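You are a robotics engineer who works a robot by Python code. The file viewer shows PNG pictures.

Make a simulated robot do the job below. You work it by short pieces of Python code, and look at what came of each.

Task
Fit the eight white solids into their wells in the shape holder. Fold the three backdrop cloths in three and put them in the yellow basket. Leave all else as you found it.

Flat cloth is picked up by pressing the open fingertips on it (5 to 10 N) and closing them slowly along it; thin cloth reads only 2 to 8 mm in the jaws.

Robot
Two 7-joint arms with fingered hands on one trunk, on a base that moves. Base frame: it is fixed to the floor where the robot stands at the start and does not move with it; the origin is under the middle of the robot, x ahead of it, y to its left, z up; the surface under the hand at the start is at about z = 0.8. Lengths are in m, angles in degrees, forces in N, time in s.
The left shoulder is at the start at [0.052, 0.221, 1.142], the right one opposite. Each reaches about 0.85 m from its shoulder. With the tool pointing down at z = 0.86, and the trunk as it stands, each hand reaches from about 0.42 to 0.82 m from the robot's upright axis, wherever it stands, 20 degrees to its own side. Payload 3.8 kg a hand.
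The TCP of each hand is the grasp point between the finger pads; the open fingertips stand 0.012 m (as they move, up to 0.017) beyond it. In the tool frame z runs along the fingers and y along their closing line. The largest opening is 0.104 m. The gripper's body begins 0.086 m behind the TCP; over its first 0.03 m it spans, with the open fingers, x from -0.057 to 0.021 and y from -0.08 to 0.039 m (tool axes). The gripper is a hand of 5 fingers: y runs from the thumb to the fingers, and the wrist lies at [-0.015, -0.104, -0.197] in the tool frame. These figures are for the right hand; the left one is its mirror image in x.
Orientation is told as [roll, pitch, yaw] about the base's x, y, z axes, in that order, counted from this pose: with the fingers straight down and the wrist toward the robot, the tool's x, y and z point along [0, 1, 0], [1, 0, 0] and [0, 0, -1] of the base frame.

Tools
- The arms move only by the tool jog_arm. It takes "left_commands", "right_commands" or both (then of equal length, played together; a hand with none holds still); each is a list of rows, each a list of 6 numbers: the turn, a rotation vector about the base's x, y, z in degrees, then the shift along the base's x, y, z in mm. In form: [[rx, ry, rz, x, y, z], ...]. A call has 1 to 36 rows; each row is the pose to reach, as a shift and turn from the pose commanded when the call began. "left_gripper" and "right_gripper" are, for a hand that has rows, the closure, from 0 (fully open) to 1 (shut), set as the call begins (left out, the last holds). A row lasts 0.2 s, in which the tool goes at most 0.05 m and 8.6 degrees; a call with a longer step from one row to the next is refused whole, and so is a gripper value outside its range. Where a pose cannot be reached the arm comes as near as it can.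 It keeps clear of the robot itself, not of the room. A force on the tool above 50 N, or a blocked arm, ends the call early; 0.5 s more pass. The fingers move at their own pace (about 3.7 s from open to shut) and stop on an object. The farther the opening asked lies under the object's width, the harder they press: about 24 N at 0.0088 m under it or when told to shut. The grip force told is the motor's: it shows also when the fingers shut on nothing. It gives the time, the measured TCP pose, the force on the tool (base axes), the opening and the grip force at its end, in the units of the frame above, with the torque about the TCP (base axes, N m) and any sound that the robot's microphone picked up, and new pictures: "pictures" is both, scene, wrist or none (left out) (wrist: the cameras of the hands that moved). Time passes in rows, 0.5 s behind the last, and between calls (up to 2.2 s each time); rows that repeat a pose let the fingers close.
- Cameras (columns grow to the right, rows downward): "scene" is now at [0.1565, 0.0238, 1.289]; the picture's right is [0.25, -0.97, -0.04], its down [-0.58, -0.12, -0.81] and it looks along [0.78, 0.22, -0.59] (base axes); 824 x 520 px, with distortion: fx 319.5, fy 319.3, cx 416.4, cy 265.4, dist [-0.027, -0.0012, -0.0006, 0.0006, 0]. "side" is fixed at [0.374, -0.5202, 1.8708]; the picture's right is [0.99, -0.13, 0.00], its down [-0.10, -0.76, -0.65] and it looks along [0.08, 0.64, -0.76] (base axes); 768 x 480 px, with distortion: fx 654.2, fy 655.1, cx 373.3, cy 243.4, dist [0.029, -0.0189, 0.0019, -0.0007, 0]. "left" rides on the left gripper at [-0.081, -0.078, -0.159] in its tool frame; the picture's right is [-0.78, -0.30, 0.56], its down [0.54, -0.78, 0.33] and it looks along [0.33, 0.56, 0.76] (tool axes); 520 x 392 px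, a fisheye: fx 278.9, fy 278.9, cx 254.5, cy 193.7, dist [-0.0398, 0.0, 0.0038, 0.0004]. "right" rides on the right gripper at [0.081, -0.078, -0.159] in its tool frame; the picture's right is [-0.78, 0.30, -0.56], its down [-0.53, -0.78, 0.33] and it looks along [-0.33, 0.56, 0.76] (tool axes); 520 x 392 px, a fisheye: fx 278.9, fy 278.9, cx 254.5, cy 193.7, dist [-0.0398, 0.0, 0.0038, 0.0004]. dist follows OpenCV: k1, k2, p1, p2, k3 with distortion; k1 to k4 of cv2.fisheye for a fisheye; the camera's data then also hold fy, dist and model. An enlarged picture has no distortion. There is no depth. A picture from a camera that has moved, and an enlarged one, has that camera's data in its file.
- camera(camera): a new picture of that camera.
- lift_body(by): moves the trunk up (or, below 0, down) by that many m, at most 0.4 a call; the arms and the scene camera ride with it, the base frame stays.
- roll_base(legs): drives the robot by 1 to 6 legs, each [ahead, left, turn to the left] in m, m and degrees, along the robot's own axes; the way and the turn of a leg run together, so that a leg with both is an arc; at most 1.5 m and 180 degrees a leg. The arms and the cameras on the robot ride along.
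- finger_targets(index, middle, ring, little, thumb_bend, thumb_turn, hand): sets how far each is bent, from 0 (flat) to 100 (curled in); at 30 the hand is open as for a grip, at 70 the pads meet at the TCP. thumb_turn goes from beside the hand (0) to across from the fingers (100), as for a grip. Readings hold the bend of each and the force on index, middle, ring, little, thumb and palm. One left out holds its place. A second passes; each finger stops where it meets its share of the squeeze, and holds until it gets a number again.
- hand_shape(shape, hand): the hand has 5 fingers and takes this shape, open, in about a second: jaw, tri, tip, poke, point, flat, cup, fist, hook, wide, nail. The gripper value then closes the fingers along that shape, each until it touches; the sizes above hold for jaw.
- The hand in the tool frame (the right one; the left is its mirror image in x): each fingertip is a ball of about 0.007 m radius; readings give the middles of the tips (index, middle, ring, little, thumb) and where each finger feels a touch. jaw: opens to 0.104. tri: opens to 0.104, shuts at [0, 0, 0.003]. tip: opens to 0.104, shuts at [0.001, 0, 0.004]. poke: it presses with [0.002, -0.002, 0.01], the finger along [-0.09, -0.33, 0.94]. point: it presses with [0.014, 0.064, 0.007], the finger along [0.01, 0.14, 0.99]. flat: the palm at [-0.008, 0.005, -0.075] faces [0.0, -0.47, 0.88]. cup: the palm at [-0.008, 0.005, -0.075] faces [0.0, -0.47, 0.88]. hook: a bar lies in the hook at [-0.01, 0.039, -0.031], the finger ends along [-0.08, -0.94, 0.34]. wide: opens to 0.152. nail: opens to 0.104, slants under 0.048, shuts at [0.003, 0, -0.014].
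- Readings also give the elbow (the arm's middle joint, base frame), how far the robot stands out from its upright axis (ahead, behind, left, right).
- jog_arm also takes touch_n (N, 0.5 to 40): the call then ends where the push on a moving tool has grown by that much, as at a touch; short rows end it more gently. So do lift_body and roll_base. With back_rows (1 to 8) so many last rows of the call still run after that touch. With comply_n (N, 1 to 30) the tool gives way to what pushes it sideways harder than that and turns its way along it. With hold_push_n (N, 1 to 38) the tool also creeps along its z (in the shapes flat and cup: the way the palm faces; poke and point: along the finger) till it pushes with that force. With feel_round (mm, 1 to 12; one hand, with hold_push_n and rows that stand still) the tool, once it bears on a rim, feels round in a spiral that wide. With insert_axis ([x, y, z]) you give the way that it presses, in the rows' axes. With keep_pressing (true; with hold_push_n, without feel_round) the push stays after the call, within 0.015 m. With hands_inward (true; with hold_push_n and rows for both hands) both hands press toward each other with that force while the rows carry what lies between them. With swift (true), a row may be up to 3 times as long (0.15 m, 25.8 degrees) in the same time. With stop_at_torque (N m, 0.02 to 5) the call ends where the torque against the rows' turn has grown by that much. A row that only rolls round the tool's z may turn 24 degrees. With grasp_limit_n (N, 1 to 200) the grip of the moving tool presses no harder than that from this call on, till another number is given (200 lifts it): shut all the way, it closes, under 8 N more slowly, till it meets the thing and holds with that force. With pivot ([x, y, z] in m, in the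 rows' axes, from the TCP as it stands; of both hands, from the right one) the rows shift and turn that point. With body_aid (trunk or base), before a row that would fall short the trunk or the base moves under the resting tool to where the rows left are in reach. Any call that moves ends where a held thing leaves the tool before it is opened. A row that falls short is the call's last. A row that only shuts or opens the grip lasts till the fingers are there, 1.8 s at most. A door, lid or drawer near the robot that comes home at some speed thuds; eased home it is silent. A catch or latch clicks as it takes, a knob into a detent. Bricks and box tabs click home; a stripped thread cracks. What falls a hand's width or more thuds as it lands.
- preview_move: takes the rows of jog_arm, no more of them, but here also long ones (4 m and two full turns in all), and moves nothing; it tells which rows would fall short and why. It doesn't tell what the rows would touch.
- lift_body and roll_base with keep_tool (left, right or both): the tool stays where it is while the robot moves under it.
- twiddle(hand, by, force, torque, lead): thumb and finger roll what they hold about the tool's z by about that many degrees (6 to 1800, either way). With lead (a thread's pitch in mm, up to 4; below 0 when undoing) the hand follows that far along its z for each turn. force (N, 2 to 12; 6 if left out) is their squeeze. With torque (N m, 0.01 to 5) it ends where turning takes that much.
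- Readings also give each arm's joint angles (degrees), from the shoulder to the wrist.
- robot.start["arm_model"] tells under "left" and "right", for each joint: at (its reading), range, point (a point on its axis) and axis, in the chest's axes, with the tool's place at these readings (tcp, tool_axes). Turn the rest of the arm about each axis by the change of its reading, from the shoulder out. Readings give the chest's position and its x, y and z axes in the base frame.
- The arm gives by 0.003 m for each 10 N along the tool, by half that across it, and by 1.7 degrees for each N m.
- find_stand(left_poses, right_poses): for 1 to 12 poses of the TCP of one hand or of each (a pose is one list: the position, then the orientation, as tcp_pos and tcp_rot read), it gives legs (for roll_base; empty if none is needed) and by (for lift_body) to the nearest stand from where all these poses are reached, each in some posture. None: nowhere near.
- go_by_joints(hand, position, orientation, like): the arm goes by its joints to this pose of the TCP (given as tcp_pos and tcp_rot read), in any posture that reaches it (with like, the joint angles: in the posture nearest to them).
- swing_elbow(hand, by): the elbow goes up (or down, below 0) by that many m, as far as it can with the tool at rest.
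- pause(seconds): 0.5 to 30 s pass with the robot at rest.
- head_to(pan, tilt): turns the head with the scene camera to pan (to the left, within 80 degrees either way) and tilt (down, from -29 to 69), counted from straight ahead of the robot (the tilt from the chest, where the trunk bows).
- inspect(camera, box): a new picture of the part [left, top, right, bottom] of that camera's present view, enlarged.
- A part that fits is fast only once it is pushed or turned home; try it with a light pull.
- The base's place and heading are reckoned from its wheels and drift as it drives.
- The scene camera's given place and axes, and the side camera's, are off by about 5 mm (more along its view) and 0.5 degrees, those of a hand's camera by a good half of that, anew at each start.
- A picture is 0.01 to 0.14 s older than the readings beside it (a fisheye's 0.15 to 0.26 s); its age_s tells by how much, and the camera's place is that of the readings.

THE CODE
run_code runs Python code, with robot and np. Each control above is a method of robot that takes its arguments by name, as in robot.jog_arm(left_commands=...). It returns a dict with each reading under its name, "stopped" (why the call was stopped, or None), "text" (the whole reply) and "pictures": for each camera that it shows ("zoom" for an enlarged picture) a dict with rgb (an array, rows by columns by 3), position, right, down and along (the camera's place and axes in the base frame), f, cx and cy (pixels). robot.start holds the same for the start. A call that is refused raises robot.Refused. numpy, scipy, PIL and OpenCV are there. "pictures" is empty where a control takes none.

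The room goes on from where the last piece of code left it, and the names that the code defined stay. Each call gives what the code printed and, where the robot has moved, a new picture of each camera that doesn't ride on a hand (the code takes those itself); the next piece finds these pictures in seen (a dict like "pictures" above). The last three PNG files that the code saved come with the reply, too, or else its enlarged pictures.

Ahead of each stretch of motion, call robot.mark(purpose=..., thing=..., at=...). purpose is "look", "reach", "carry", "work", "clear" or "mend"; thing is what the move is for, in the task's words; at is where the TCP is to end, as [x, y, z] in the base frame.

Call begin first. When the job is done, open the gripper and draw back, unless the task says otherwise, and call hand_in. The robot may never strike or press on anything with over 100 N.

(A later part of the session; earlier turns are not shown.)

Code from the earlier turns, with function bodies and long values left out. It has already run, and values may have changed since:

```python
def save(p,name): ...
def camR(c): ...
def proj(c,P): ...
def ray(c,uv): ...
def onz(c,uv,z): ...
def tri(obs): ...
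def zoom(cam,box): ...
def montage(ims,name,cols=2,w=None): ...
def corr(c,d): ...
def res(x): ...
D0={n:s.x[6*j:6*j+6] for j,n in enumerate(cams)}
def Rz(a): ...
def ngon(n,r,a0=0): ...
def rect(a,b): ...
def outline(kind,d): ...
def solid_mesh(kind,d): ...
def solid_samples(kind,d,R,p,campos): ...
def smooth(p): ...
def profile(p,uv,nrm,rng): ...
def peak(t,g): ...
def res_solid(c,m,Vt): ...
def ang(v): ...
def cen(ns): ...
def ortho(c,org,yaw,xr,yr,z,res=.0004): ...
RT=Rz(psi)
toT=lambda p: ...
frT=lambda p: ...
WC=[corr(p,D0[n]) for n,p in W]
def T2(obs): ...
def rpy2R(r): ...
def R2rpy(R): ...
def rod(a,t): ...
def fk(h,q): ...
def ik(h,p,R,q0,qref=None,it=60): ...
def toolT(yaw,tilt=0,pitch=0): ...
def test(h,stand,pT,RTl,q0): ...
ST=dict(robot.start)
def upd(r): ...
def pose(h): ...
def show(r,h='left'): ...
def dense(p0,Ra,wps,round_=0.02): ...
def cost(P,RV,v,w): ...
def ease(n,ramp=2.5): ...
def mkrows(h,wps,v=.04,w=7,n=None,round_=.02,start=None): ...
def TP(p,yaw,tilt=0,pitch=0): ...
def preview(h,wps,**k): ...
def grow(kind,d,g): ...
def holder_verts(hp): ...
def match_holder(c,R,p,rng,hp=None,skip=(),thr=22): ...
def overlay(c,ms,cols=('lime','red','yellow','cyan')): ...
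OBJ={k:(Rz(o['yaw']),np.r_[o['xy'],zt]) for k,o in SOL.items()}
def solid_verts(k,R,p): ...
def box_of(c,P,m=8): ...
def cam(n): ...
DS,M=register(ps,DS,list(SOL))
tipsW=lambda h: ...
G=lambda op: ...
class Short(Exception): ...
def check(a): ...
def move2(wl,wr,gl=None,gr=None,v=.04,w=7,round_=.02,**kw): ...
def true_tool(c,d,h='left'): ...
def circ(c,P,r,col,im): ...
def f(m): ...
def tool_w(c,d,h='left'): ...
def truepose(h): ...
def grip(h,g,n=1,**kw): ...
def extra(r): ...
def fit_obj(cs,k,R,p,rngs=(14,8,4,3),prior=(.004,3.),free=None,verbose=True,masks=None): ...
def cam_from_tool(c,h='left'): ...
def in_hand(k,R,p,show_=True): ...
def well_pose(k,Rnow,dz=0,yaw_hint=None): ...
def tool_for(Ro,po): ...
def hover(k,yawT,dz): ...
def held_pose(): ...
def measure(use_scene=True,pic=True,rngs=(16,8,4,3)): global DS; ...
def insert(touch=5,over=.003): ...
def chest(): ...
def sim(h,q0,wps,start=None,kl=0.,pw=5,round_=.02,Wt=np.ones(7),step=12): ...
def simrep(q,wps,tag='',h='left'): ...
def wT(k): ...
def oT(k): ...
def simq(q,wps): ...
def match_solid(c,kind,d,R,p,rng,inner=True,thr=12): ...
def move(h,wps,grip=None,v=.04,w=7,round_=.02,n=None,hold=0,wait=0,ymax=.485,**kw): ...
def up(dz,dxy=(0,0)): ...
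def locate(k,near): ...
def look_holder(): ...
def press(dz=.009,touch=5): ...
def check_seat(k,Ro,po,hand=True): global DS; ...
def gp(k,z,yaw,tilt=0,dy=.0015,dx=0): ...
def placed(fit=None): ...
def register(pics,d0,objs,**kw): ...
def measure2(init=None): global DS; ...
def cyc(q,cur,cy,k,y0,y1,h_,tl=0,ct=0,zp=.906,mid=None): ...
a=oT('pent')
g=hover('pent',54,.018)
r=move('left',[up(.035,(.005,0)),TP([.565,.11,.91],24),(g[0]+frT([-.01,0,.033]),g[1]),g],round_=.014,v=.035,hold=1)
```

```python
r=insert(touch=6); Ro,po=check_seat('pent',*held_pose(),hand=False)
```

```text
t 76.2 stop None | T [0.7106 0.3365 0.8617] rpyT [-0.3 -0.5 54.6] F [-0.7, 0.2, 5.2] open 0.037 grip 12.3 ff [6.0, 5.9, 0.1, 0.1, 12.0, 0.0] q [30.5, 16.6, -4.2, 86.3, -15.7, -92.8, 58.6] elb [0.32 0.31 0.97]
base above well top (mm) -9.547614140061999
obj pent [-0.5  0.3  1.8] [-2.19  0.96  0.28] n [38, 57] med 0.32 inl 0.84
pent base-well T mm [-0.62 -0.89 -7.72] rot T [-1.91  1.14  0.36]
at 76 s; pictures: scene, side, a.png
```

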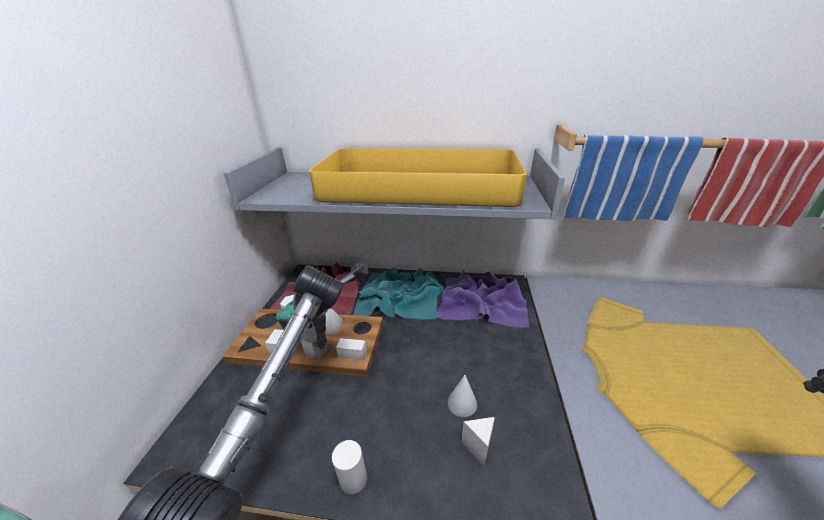

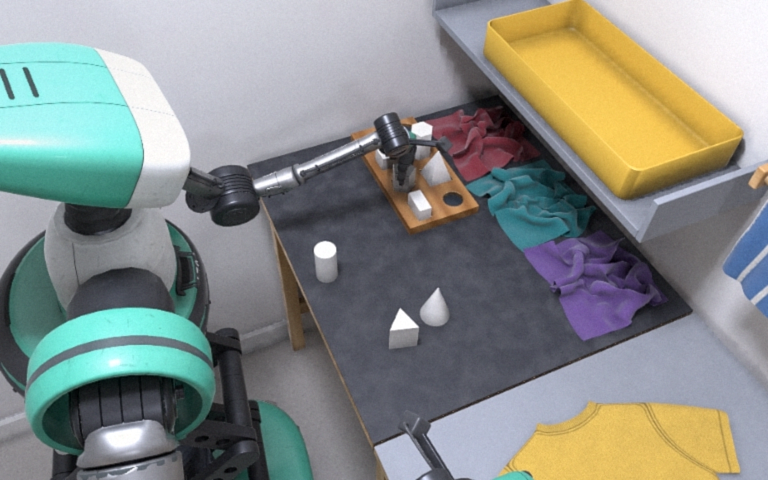

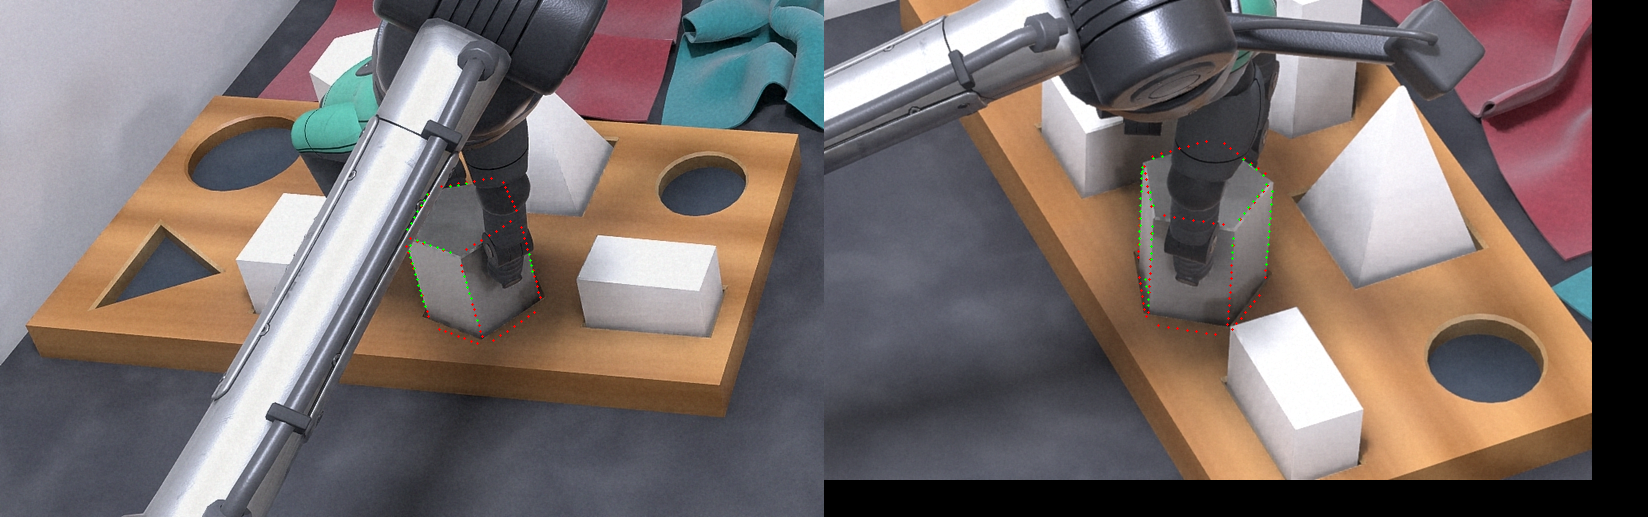

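```python
placed(); a=oT('cyl')
robot.mark(purpose='clear',thing='white pentagonal prism',at=list(up(.05)[0]))
r=grip('left',G(.058))
robot.mark(purpose='reach',thing='white cylinder',at=list(frT([a[0],a[1],.868])))
r=move('left',[up(.05),TP([.56,.22,.912],-25),gp('cyl',.906,-37)],round_=.014,grip=G(.066),ymax=.495)
locate('cyl',list(OBJ))
```

```text
t 78.8 stop None | T [0.7111 0.3363 0.8617] rpyT [-0.1 -0.4 54.6] F [-0.4, 0.3, 0.1] open 0.0596 grip 0.0 ff [0.0, 0.0, 0.0, 0.0, 0.0, 0.0] q [30.7, 16.6, -4.3, 86.3, -15.6, -93.0, 58.5] elb [0.33 0.31 0.97]
t 82.8 stop None | T [0.4678 0.1813 0.9043] rpyT [ -0.3   0.  -37.2] F [0.1, 0.2, 0.3] open 0.0676 grip 0.1 ff [0.0, 0.0, 0.0, 0.1, 0.0, 0.0] q [-13.3, 31.1, 3.8, 143.9, 38.1, -82.7, -2.5] elb [0.14 0.41 0.96]
reg [ 6.1 -0.2 -2.4] [ 0.36  0.62 -0.08] n 233 med 0.10 inl 1.00
reg [ 6.6 -0.1 -2.3] [ 0.37  0.59 -0.16] n 374 med 0.29 inl 0.98
true-told T [ 2.4244  3.5818 -3.9673] cyl in tool [-4.1319 -4.8677 98.8869]
at 83 s; pictures: scene, side, a.png
```

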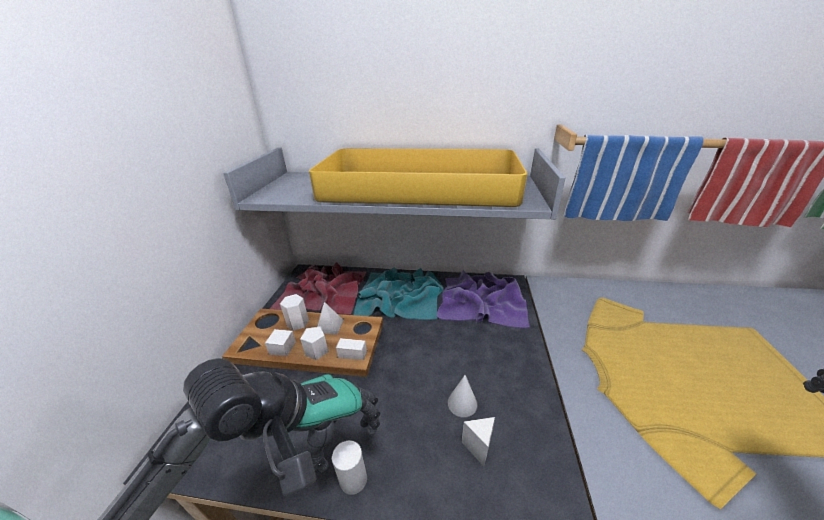

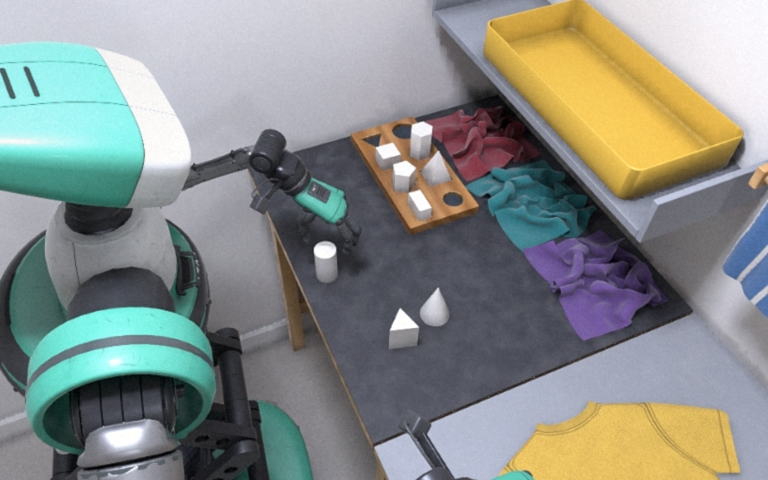

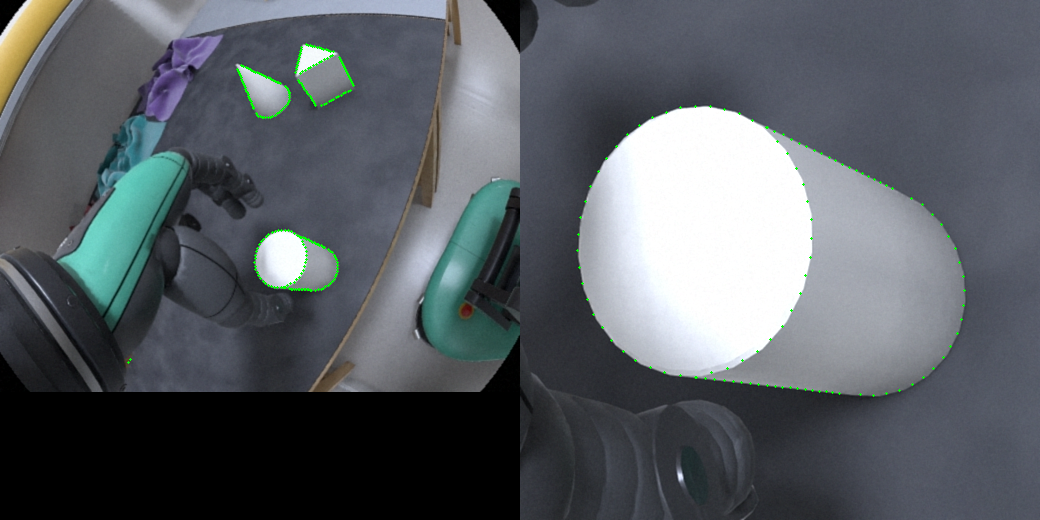

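```python
r=move('left',[gp('cyl',.892,-44,dy=.001),gp('cyl',.868,-46,dy=.001)],v=.02,round_=.006)
r=grip('left',1,grasp_limit_n=12); extra(r); print(ST['left_fingertips'])
in_hand('cyl',*OBJ['cyl'])
```

```text
t 84.1 stop None | T [0.459  0.1803 0.8732] rpyT [ -0.3  -0.9 -46. ] F [0.1, 0.0, 0.3] open 0.0676 grip 0.1 ff [0.1, 0.0, 0.1, 0.0, 0.0, 0.0] q [-18.4, 32.5, 4.5, 140.4, 43.7, -75.1, -13.7] elb [0.12 0.42 0.97]
t 86.2 stop None | T [0.4589 0.1802 0.873 ] rpyT [ -0.3  -0.9 -45.9] F [-0.2, 0.3, 0.3] open 0.0354 grip 9.1 ff [3.2, 4.7, 0.0, 0.0, 7.7, 0.0] q [-18.4, 32.5, 4.5, 140.4, 43.6, -75.1, -13.7] elb [0.12 0.42 0.97]
[[-0.0091, 0.0199, 0.0034], [0.0084, 0.0232, 0.0041], [0.0245, -0.0067, -0.0608], [0.0356, -0.0082, -0.066], [0.0001, -0.0299, 0.0034]]
obj cyl [-2.8  2.7 -0.5] [0.09 0.16 0.  ] n [73] med 0.20 inl 1.00
in tool [ 3.0871 -4.1065 67.9509] obj rpy [  0.1   0.2 -16. ]
at 86 s; pictures: scene, side, a.png
```

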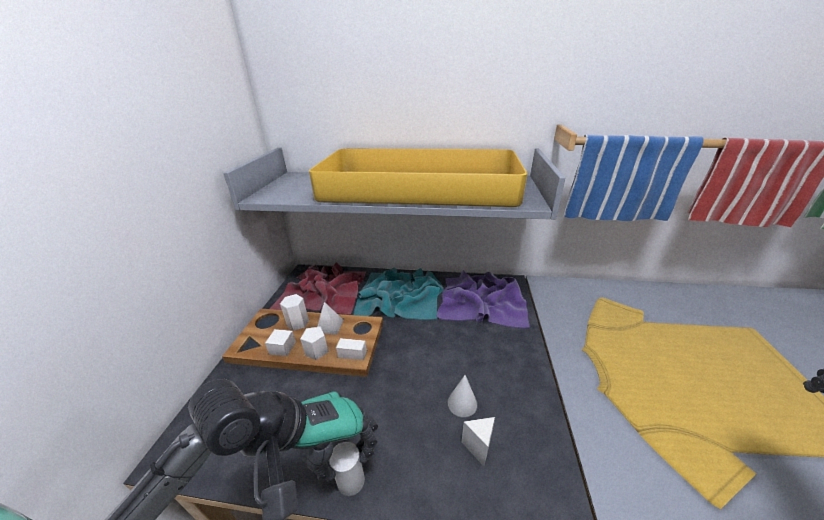

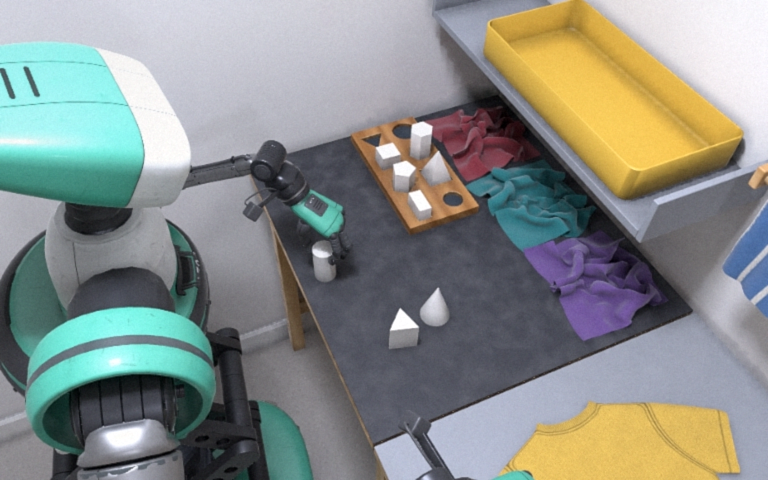

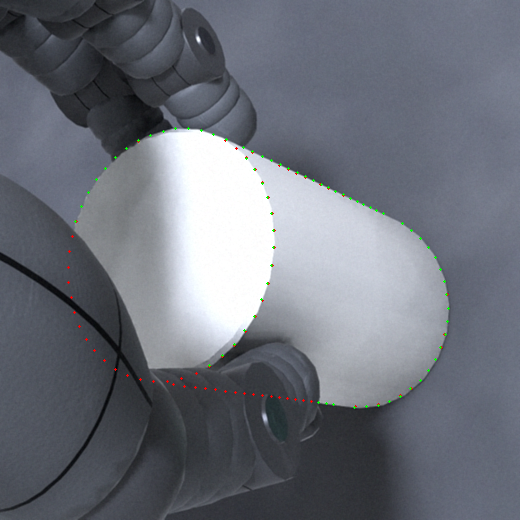

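```python
g=hover('cyl',8,.018); print(toT(g[0]),R2rpy(RT.T@g[1]))
robot.mark(purpose='carry',thing='white cylinder',at=list(g[0]-[0,0,.028]))
r=move('left',[up(.03,(.012,0)),TP([.60,.20,.945],-22),(g[0]+frT([-.003,-.003,.038]),g[1]),g],round_=.014,v=.035,hold=1); extra(r)
Ro,po=measure2()
```

```text
[0.7951 0.2532 0.9093] [-0.2702 -0.388   8.0017]
t 89.4 stop None | T [0.7932 0.25   0.9129] rpyT [-0.5 -0.9  8.2] F [-0.4, 0.1, -0.5] open 0.0338 grip 11.9 ff [4.6, 7.4, 0.1, 0.0, 11.2, 0.0] q [44.8, 20.7, -13.0, 75.5, 12.0, -76.3, 22.5] elb [0.38 0.32 1.01]
obj cyl [-4.3  1.5  1.5] [-0.88 -1.2   0.  ] n [90, 82] med 0.17 inl 0.96
scene+side base-well T mm [-2.4   2.67 19.15] rot T [-0.82 -0.99 -0.  ]
reg [3.9 6.  2.5] [-0.32  0.41  0.44] n 121 med 0.25 inl 0.97
hand       base-well T mm [-2.63  2.29 22.37] rot T [-1.05 -0.9  -0.  ]
obj cyl [ 0.1  0.1 -0.1] [0.03 0.   0.  ] n [42, 91, 82] med 0.22 inl 0.91
all        base-well T mm [-2.31  2.74 19.1 ] rot T [-0.78 -0.99 -0.  ]
in tool [ 3.5014 -3.0077 70.9759] true-told T [-1.6043  5.806   0.5431]
at 89 s; pictures: scene, side, a.png
```

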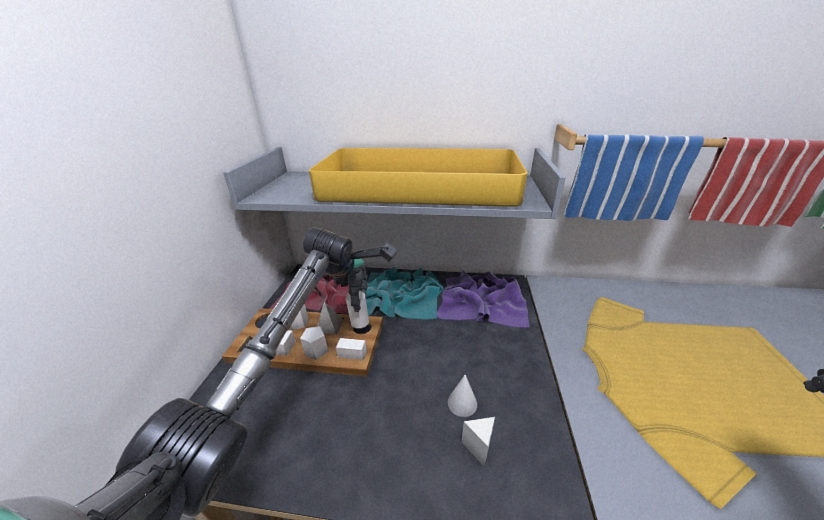

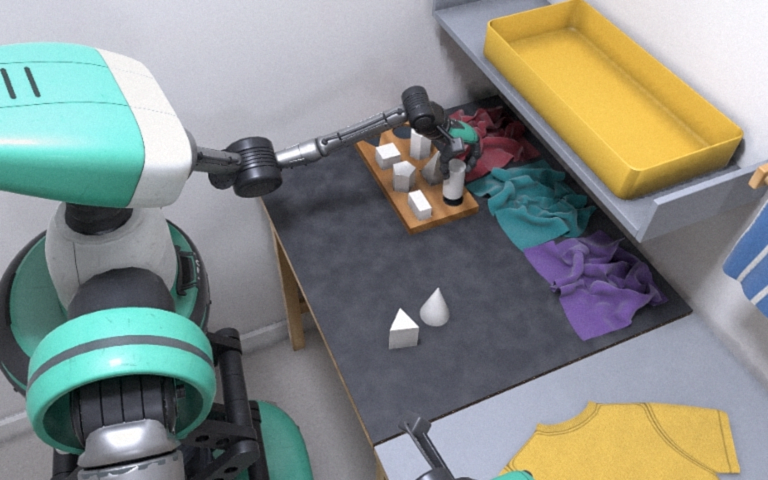

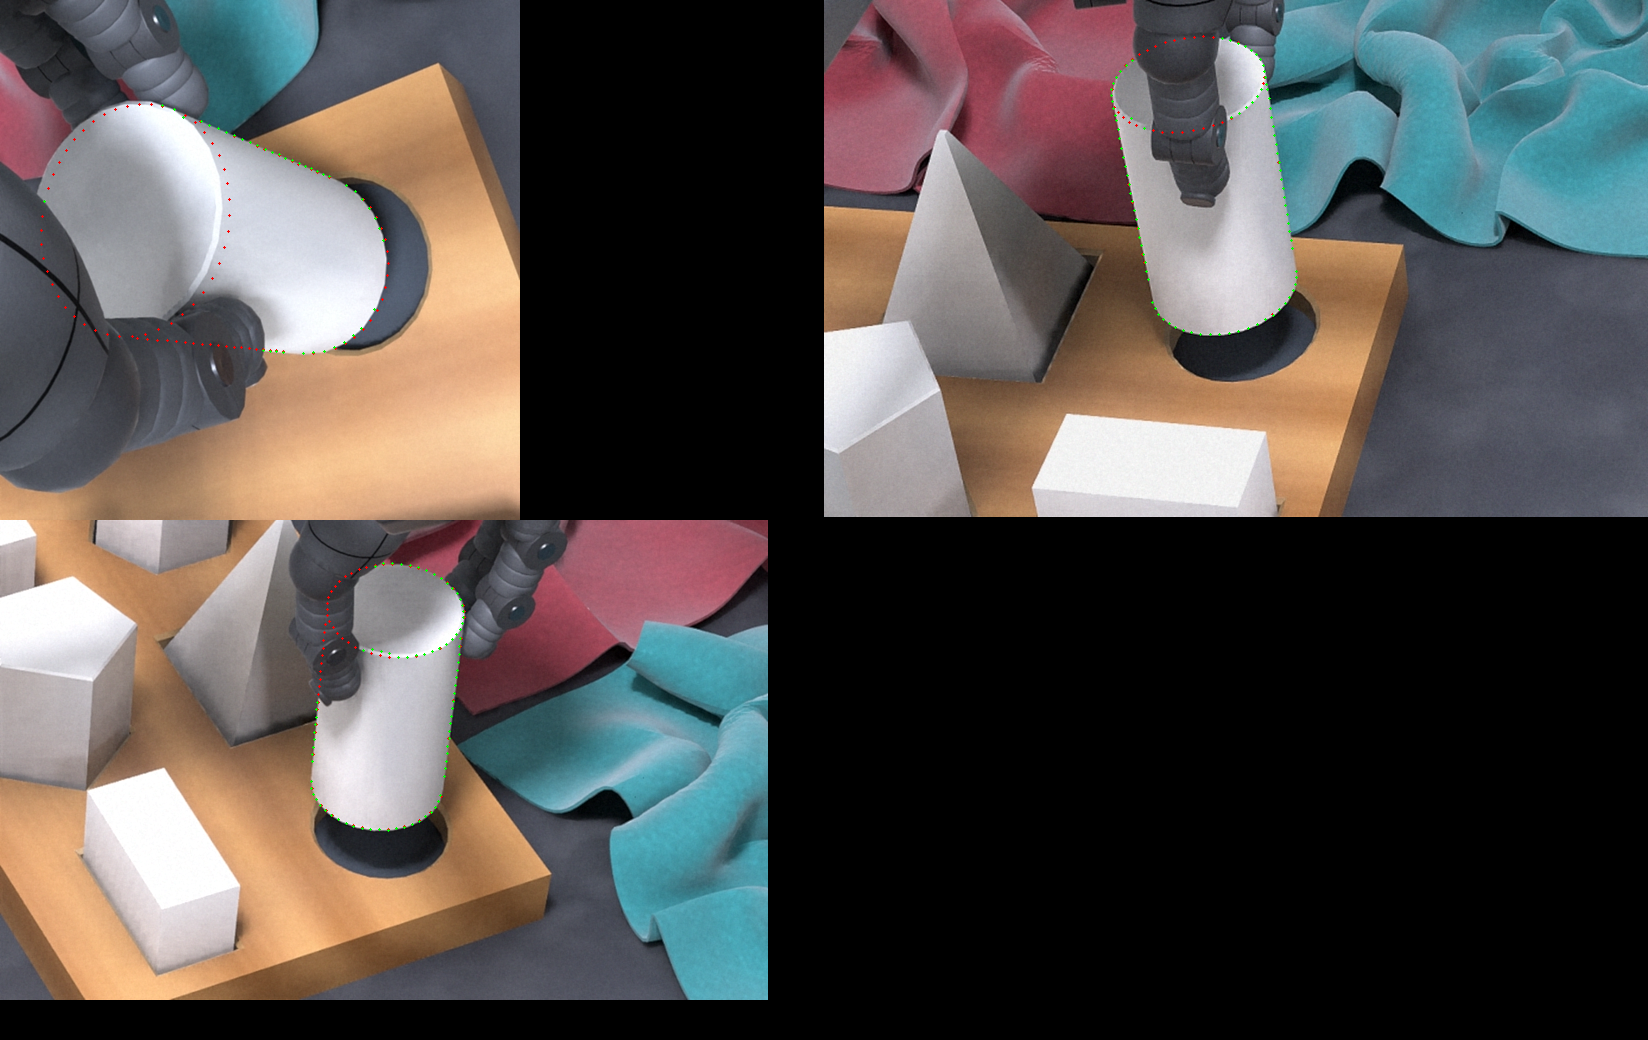

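```python
r=insert(touch=6); Ro,po=check_seat('cyl',*held_pose(),hand=False)
```

```text
t 91.7 stop None | T [0.7968 0.2463 0.8841] rpyT [ 0.6 -0.5  8.2] F [-0.7, 0.2, 4.9] open 0.035 grip 11.7 ff [4.8, 7.4, 0.1, 0.1, 12.0, 0.0] q [44.4, 19.5, -14.3, 71.3, 10.3, -72.5, 22.9] elb [0.38 0.31 1.01]
base above well top (mm) -9.619902875547481
obj cyl [-0.5 -0.4  0.6] [-0.43  0.47 -0.  ] n [66, 55] med 0.14 inl 0.88
cyl base-well T mm [-0.45 -0.12 -9.07] rot T [-0.04  0.13 -0.  ]
at 92 s; pictures: scene, side, a.png
```

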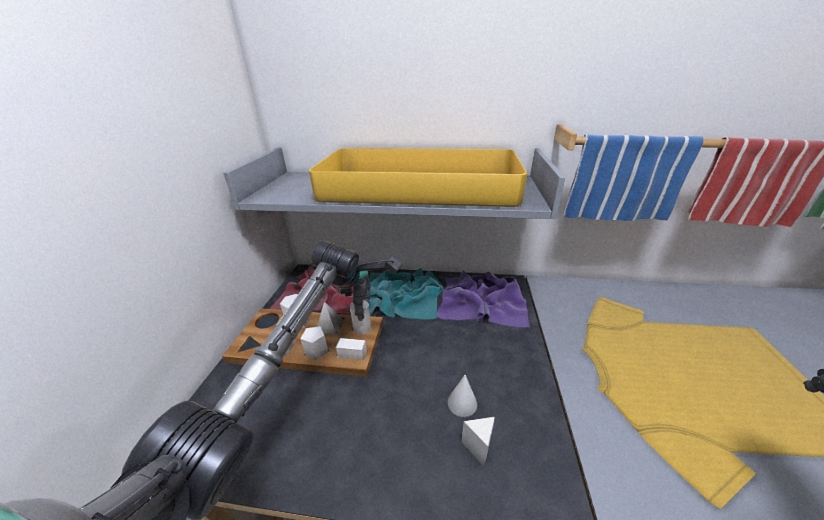

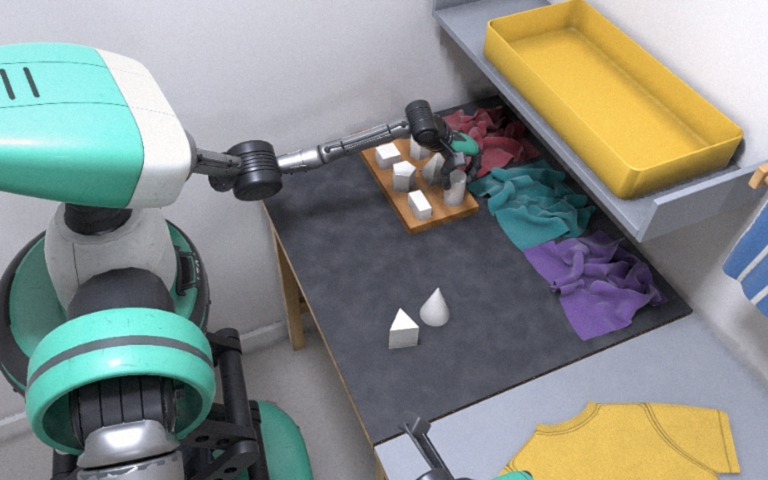

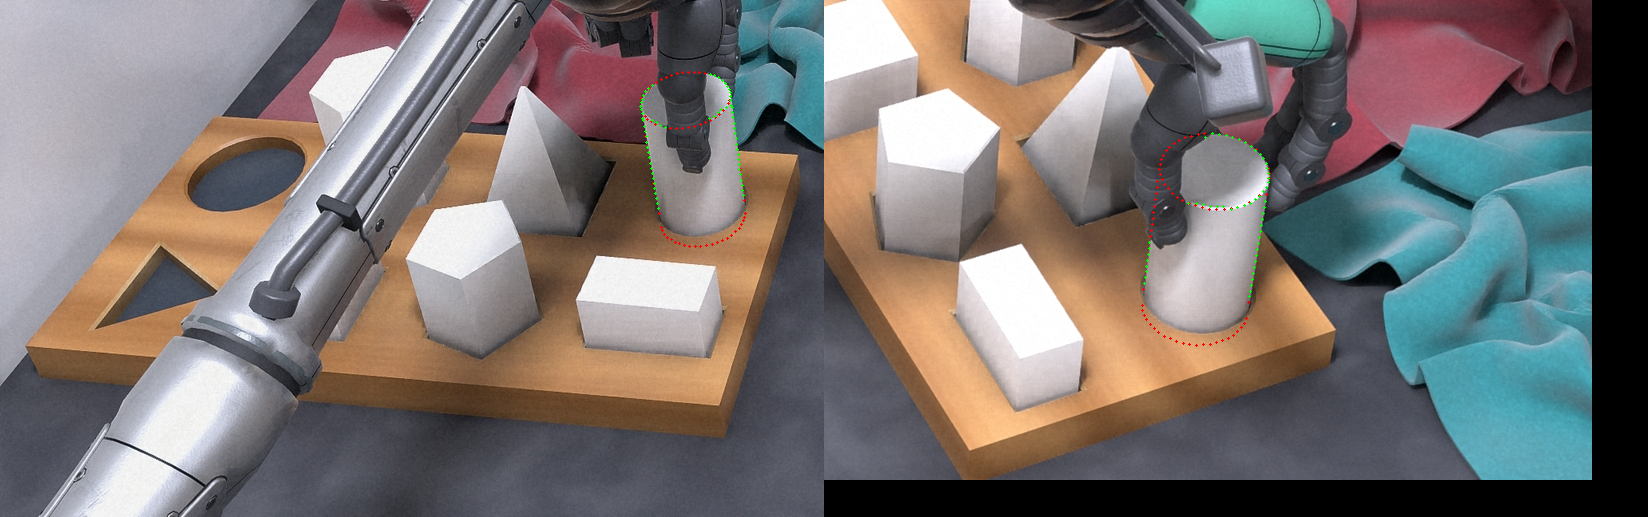

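```python
s_=corr(cam('scene'),DS)
def hline(c,uv):
    d=toT(ray(c,uv)); o=toT(c['position']); return o[:2],d[:,:2]/np.linalg.norm(d[:,:2],axis=1,keepdims=True)
zc=corr(zoom('scene',[200,0,330,290]),DS); save(zc,'a.png')
for c_,uv in ((WC[0],[[203,5],[250,120],[345,352],[412,512]]),(s_,[[232,1],[266,140]])):
    o,d=hline(c_,uv); print(o,[(o[1]+(1.105-o[0])*q[1]/q[0]).round(4) for q in d], np.degrees(np.arctan2(d[:,1],d[:,0])))
zf=corr(zoom('side',[150,280,330,400]),D0['side']); save(zf,'b.png')
zg=corr(zoom('scene',[500,230,620,300]),DS); save(zg,'c.png')
```

```text
[ 0.1548 -0.0208] [np.float64(0.5802), np.float64(0.5807), np.float64(0.5819), np.float64(0.5817)] [32.3128 32.3372 32.3885 32.3801]
[0.2299 0.0414] [np.float64(0.5763), np.float64(0.5751)] [31.4353 31.3778]
at 92 s; pictures: a.png, b.png, c.png
```

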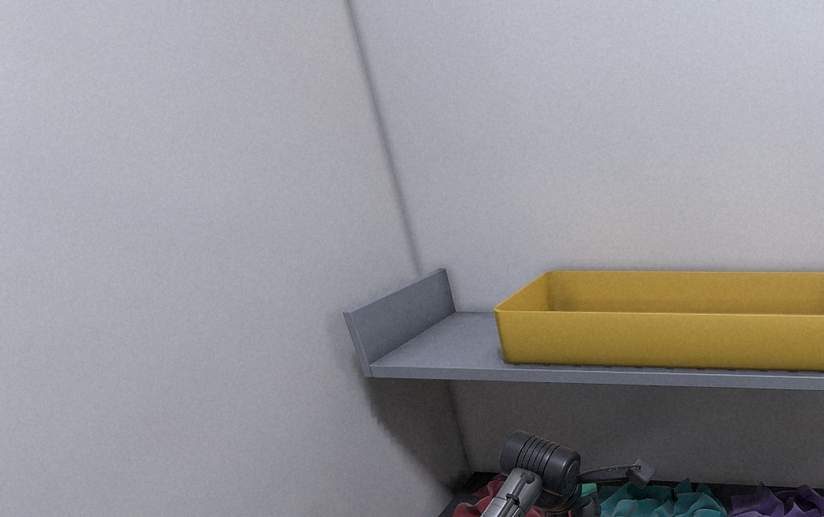

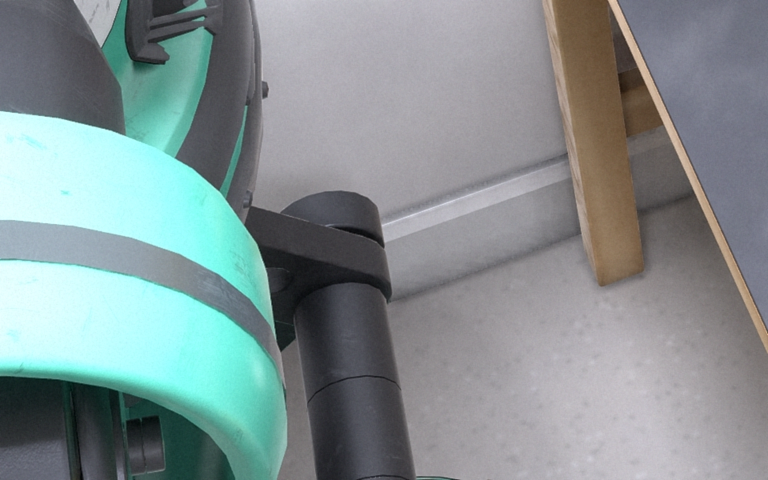

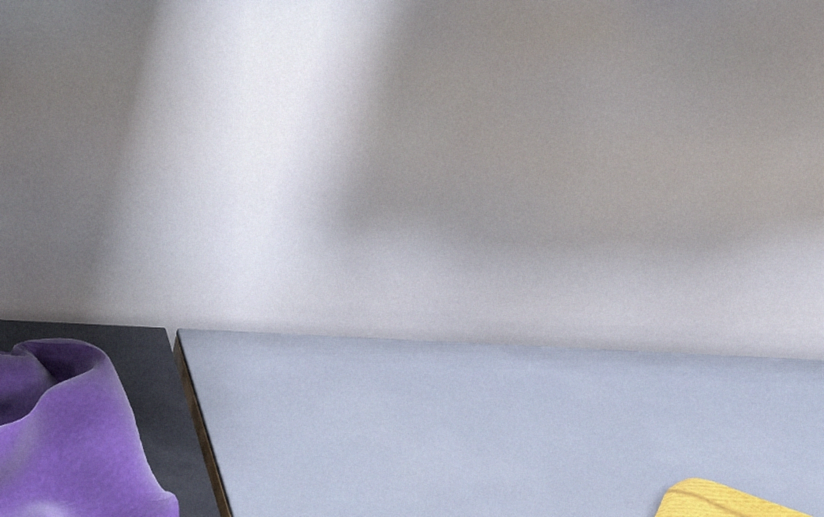

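```python
q0=np.array(ST['left_joint angles']); a=oT('cone'); b=wT('cone'); cur=wT('cyl')
for y0 in (-20,0,15):
  for y1 in (10,25):
    q=simrep(q0,[TP([cur[0],cur[1],.92],8),TP([a[0],a[1],.915],y0,12),TP([a[0],a[1],.838],y0,12)],'pick %g'%y0)
    q=simrep(q,[TP([a[0],a[1],.90],y0,12),TP([.66,.30,.925],y1,12),TP([.735,.49,.925],y1,12),TP([b[0],b[1],.90],y1,12),TP([b[0],b[1],.85],y1,12)],'put %g'%y1)
    t_=oT('tri'); u=wT('tri')
    q=simrep(q,[TP([b[0],b[1],.925],y1,12),TP([.62,.2,.925],-20,15),TP([t_[0],t_[1],.89],-45.5,15),TP([t_[0],t_[1],.852],-45.5,15)],' tri pick')
    q=simrep(q,[TP([t_[0]+.01,t_[1],.90],-45.5,15),TP([.64,.30,.94],20,15),TP([u[0],u[1],.93],30,15),TP([u[0],u[1],.865],30,15)],' tri put')
```

```text
pick -20   q [ 37.  17. -50.  98.   5. -82.  34.] elbow end [0.34 0.29 0.97] max y 0.32 min z 0.97 q4 73..104 q6 min -92 q2 min 16
put 10     q [ 52.  45. -31.  48.  35. -53.   9.] elbow end [0.37 0.42 1.08] max y 0.48 min z 0.98 q4 48..112 q6 min -93 q2 min 17
 tri pick  q [ 43.  30. -67. 115.  16. -77.  30.] elbow end [0.36 0.35 1.  ] max y 0.48 min z 1.00 q4 50..123 q6 min -82 q2 min 30
 tri put   q [ 46.  63. -47.  78.  33. -69.  50.] elbow end [0.31 0.48 1.11] max y 0.50 min z 1.01 q4 78..122 q6 min -97 q2 min 29
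pick -20   q [ 37.  17. -50.  98.   5. -82.  34.] elbow end [0.34 0.29 0.97] max y 0.32 min z 0.97 q4 73..104 q6 min -92 q2 min 16
put 25     q [ 55.  41. -32.  45.  23. -59.  27.] elbow end [0.38 0.4  1.08] max y 0.46 min z 0.98 q4 45..110 q6 min -100 q2 min 17
 tri pick  q [ 43.  30. -67. 115.  16. -77.  30.] elbow end [0.36 0.35 1.  ] max y 0.47 min z 1.00 q4 47..123 q6 min -82 q2 min 30
 tri put   q [ 46.  63. -47.  78.  33. -69.  50.] elbow end [0.31 0.48 1.11] max y 0.50 min z 1.01 q4 78..122 q6 min -97 q2 min 29
pick 0     q [ 37.  10. -49.  92.  -6. -93.  49.] elbow end [0.34 0.25 0.97] max y 0.32 min z 0.97 q4 73..99 q6 min -102 q2 min 9
put 10     q [ 50.  43. -26.  48.  32. -54.   7.] elbow end [0.37 0.42 1.07] max y 0.47 min z 0.97 q4 48..111 q6 min -102 q2 min 10
 tri pick  q [ 41.  29. -65. 115.  15. -77.  28.] elbow end [0.35 0.34 1.  ] max y 0.47 min z 1.00 q4 50..123 q6 min -83 q2 min 29
 tri put   q [ 45.  63. -45.  78.  32. -69.  49.] elbow end [0.31 0.48 1.1 ] max y 0.49 min z 1.00 q4 78..122 q6 min -97 q2 min 29
pick 0     q [ 37.  10. -49.  92.  -6. -93.  49.] elbow end [0.34 0.25 0.97] max y 0.32 min z 0.97 q4 73..99 q6 min -102 q2 min 9
put 25     q [ 53.  39. -25.  45.  19. -59.  24.] elbow end [0.38 0.4  1.07] max y 0.45 min z 0.97 q4 45..108 q6 min -104 q2 min 10
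 tri pick  q [ 41.  29. -64. 115.  15. -77.  28.] elbow end [0.35 0.34 1.  ] max y 0.47 min z 1.00 q4 47..123 q6 min -83 q2 min 29
 tri put   q [ 44.  62. -45.  78.  32. -70.  49.] elbow end [0.31 0.48 1.1 ] max y 0.49 min z 1.00 q4 78..122 q6 min -97 q2 min 28
pick 15    q [  38.    3.  -48.   85.  -12. -100.   59.] elbow end [0.34 0.22 0.97] max y 0.32 min z 0.97 q4 73..94 q6 min -109 q2 min 3
put 10     q [ 50.  42. -22.  48.  30. -54.   5.] elbow end [0.37 0.41 1.07] max y 0.46 min z 0.98 q4 48..111 q6 min -108 q2 min 3
 tri pick  q [ 40.  28. -63. 115.  15. -77.  27.] elbow end [0.35 0.34 0.99] max y 0.47 min z 0.99 q4 50..123 q6 min -84 q2 min 28
 tri put   q [ 44.  62. -43.  78.  32. -70.  49.] elbow end [0.31 0.48 1.1 ] max y 0.49 min z 1.00 q4 78..122 q6 min -98 q2 min 28
pick 15    q [  38.    3.  -48.   85.  -12. -100.   59.] elbow end [0.34 0.22 0.97] max y 0.32 min z 0.97 q4 73..94 q6 min -109 q2 min 3
put 25     q [ 52.  37. -21.  45.  16. -60.  23.] elbow end [0.38 0.39 1.07] max y 0.44 min z 0.98 q4 45..107 q6 min -109 q2 min 3
 tri pick  q [ 39.  28. -62. 115.  14. -78.  26.] elbow end [0.34 0.34 0.99] max y 0.46 min z 0.99 q4 47..123 q6 min -84 q2 min 28
 tri put   q [ 43.  62. -42.  78.  31. -70.  48.] elbow end [0.31 0.48 1.1 ] max y 0.49 min z 0.99 q4 78..122 q6 min -98 q2 min 27
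at 92 s; pictures: none, as the robot has not moved
```

```python
placed(); a=oT('cone')
robot.mark(purpose='clear',thing='white cylinder',at=list(up(.04)[0]))
r=grip('left',G(.056))
robot.mark(purpose='reach',thing='white cone',at=list(frT([a[0],a[1],.838])))
r=move('left',[up(.04),TP([.68,.09,.922],10,10),TP([a[0],a[1]-.004,.912],10,14)],round_=.012)
locate('cone',list(OBJ))
```

```text
t 94.2 stop None | T [0.797  0.2461 0.8842] rpyT [ 0.6 -0.4  8.2] F [0.1, 0.0, 0.3] open 0.0559 grip 0.0 ff [0.0, 0.1, 0.0, 0.1, 0.0, 0.0] q [44.4, 19.5, -14.3, 71.3, 10.3, -72.7, 22.9] elb [0.38 0.31 1.01]
t 97.0 stop None | T [0.6229 0.0001 0.9086] rpyT [14.3 -0.2  9.7] F [-0.1, -0.4, -0.3] open 0.0559 grip 0.1 ff [0.0, 0.0, 0.0, 0.0, 0.0, 0.1] q [43.9, 2.2, -47.2, 90.2, -9.9, -108.0, 50.7] elb [0.36 0.21 0.99]
reg [ 7.2  7.1 -4.4] [0.18 0.46 0.4 ] n 155 med 0.09 inl 1.00
reg [ 7.7  7.6 -2.9] [-0.    0.4   0.51] n 243 med 0.24 inl 0.96
true-told T [ 2.4327  7.2064 -3.5231] cone in tool [-22.6878  -2.4711 101.0982]
at 97 s; pictures: scene, side, a.png
```

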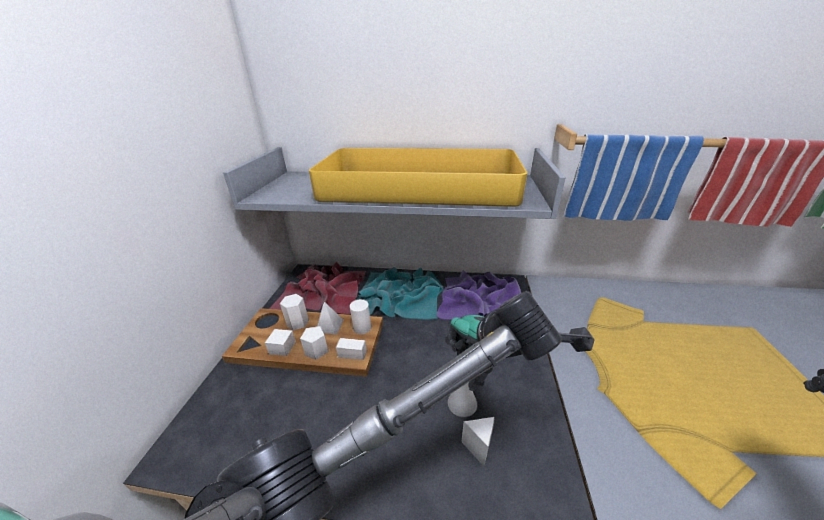

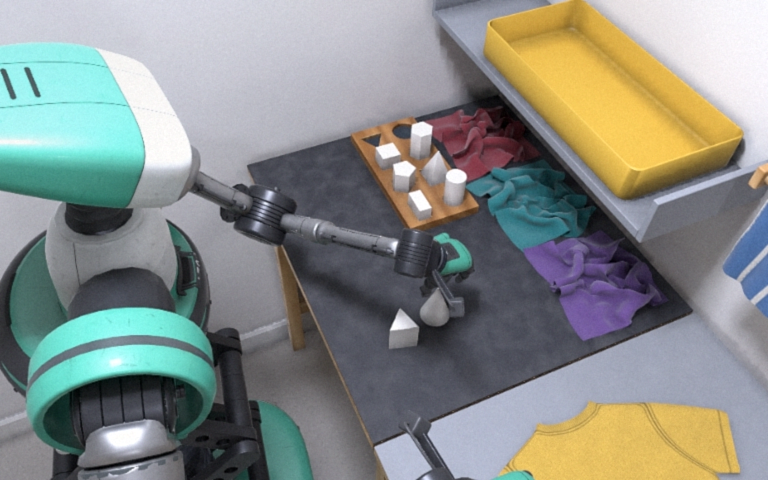

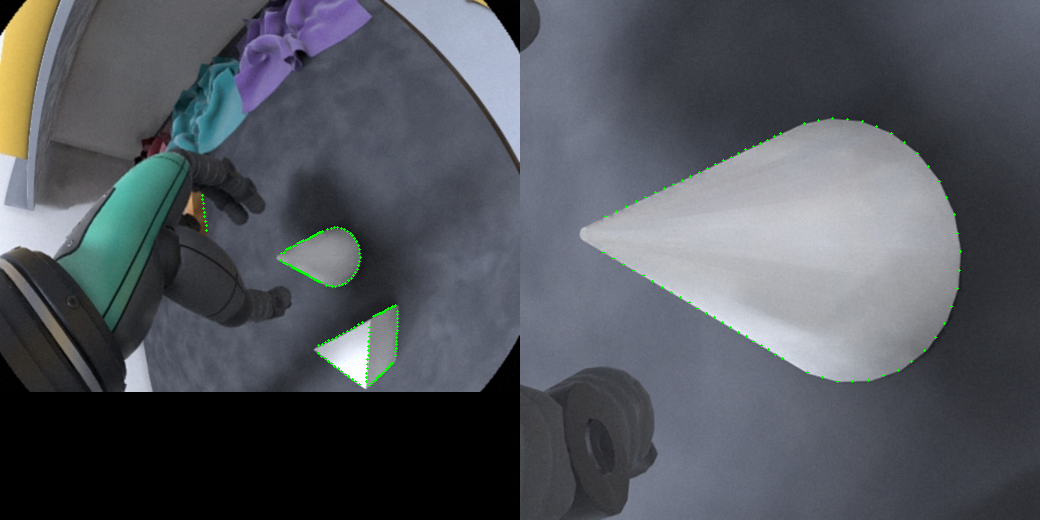

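```python
r=move('left',[gp('cone',.885,10,12,dy=.002,dx=-.0008),gp('cone',.838,10,12,dy=.002,dx=-.0008)],v=.025,round_=.006)
r=grip('left',1,grasp_limit_n=10); extra(r); print(ST['left_fingertips'])
in_hand('cone',*OBJ['cone'])
```

```text
t 98.4 stop None | T [0.6214 0.0029 0.841 ] rpyT [11.9 -0.4  9.4] F [-0.3, -0.4, -0.4] open 0.0559 grip 0.0 ff [0.0, 0.1, 0.0, 0.0, 0.0, 0.0] q [37.6, 4.2, -48.1, 87.4, -11.6, -98.1, 55.1] elb [0.34 0.23 0.97]
t 100.3 stop None | T [0.6215 0.0028 0.8418] rpyT [11.9 -0.6  9.4] F [-0.2, 0.1, 1.2] open 0.0283 grip 10.5 ff [3.8, 5.6, 0.0, 0.0, 8.1, 0.1] q [37.6, 4.2, -48.1, 87.5, -11.6, -98.1, 55.2] elb [0.34 0.23 0.97]
[[-0.008, 0.0188, 0.0036], [0.0093, 0.0195, 0.0029], [0.025, -0.0066, -0.0603], [0.0361, -0.007, -0.0663], [0.0005, -0.0234, 0.0023]]
obj cone [ 0.  -0.1  1.4] [ 0.49 -0.31 -0.  ] n [45] med 0.26 inl 0.96
in tool [-6.8207 -1.74   34.658 ] obj rpy [  0.5  -0.3 -16. ]
at 100 s; pictures: scene, side, a.png
```

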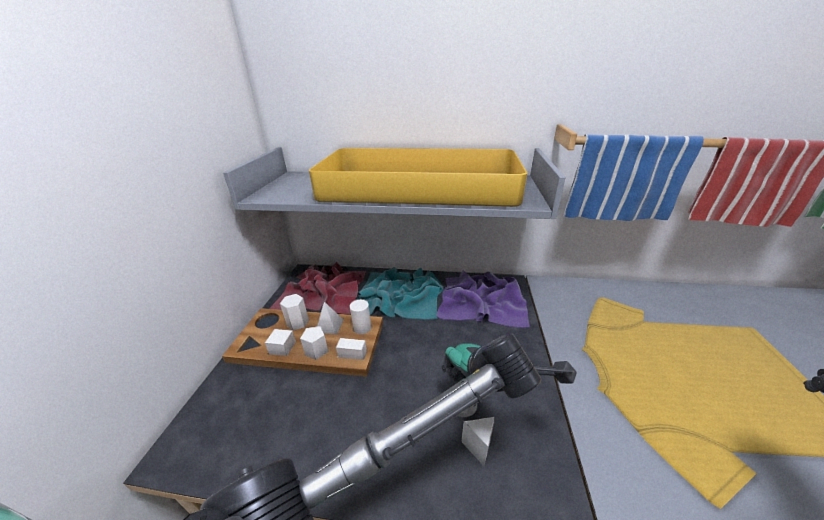

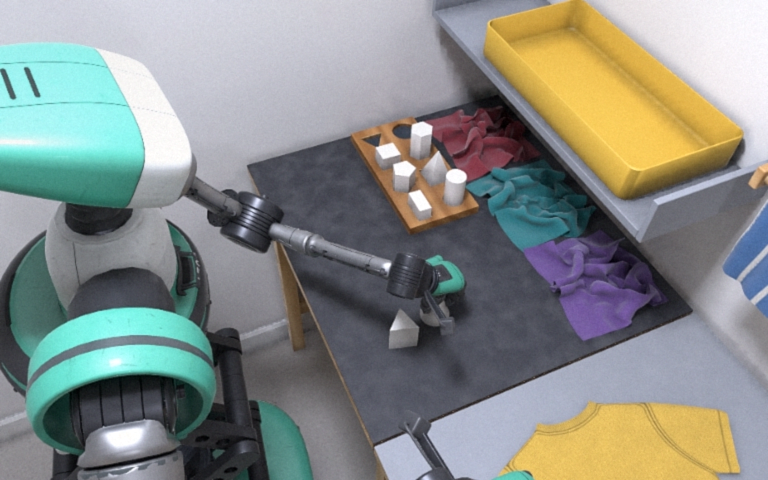

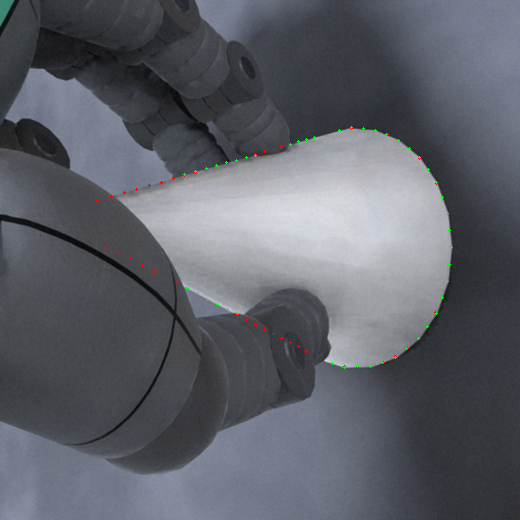

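```python
g=hover('cone',RT@toolT(16,12),.018); gT=toT(g[0]); print(gT,R2rpy(RT.T@g[1]))
robot.mark(purpose='carry',thing='white cone',at=list(g[0]-[0,0,.028]))
wps=[up(.035),TP([.625,.33,.905],18,12),TP([.675,.485,.915],20,12),(g[0]+frT([-.012,0,.02]),g[1]),g]
simrep(ST['left_joint angles'],wps)
r=move('left',wps,round_=.014,v=.035,hold=1,ymax=.49); extra(r)
Ro,po=measure2()
```

```text
[0.7926 0.5076 0.8766] [11.7629  0.2524 15.9991]
           q [ 52.  42. -22.  50.  25. -60.  12.] elbow end [0.37 0.41 1.07] max y 0.48 min z 0.97 q4 50..115 q6 min -104 q2 min 5
t 102.4 stop stopped in row 9 (left hand): the held thing left the tool; the commanded pose is now the measured one | T [0.622  0.2181 0.898 ] rpyT [11.4 -0.3 14.5] F [-0.3, -0.2, -0.2] open 0.0 grip 2.1 ff [0.1, 0.0, 0.0, 0.0, 0.0, 0.0] q [25.8, 32.1, -26.9, 114.7, 3.5, -100.8, 45.4] elb [0.3  0.38 0.98]
obj cone [11.4  3.7 25.1] [ 0.62  9.31 -0.  ] n [3, 10] med 0.44 inl 0.65
scene+side base-well T mm [-162.49 -279.55   61.42] rot T [ 3.06  8.53 -0.11]
reg [11.4 12.6 23. ] [-0.1   0.45  0.15] n 6 med 0.00 inl 1.00
hand       base-well T mm [-162.49 -279.55   61.42] rot T [-0.18 -0.17 -0.  ]
obj cone [-0.8  1.5 -2.8] [-0.28 -1.63  0.  ] n [2, 2, 10] med 0.40 inl 0.81
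all        base-well T mm [-161.79 -278.39   58.44] rot T [ 2.34  7.04 -0.06]
in tool [-6.4862 -0.7535 37.7658] true-told T [ 7.9472  9.9932 22.0585]
at 102 s; pictures: scene, side, a.png
```

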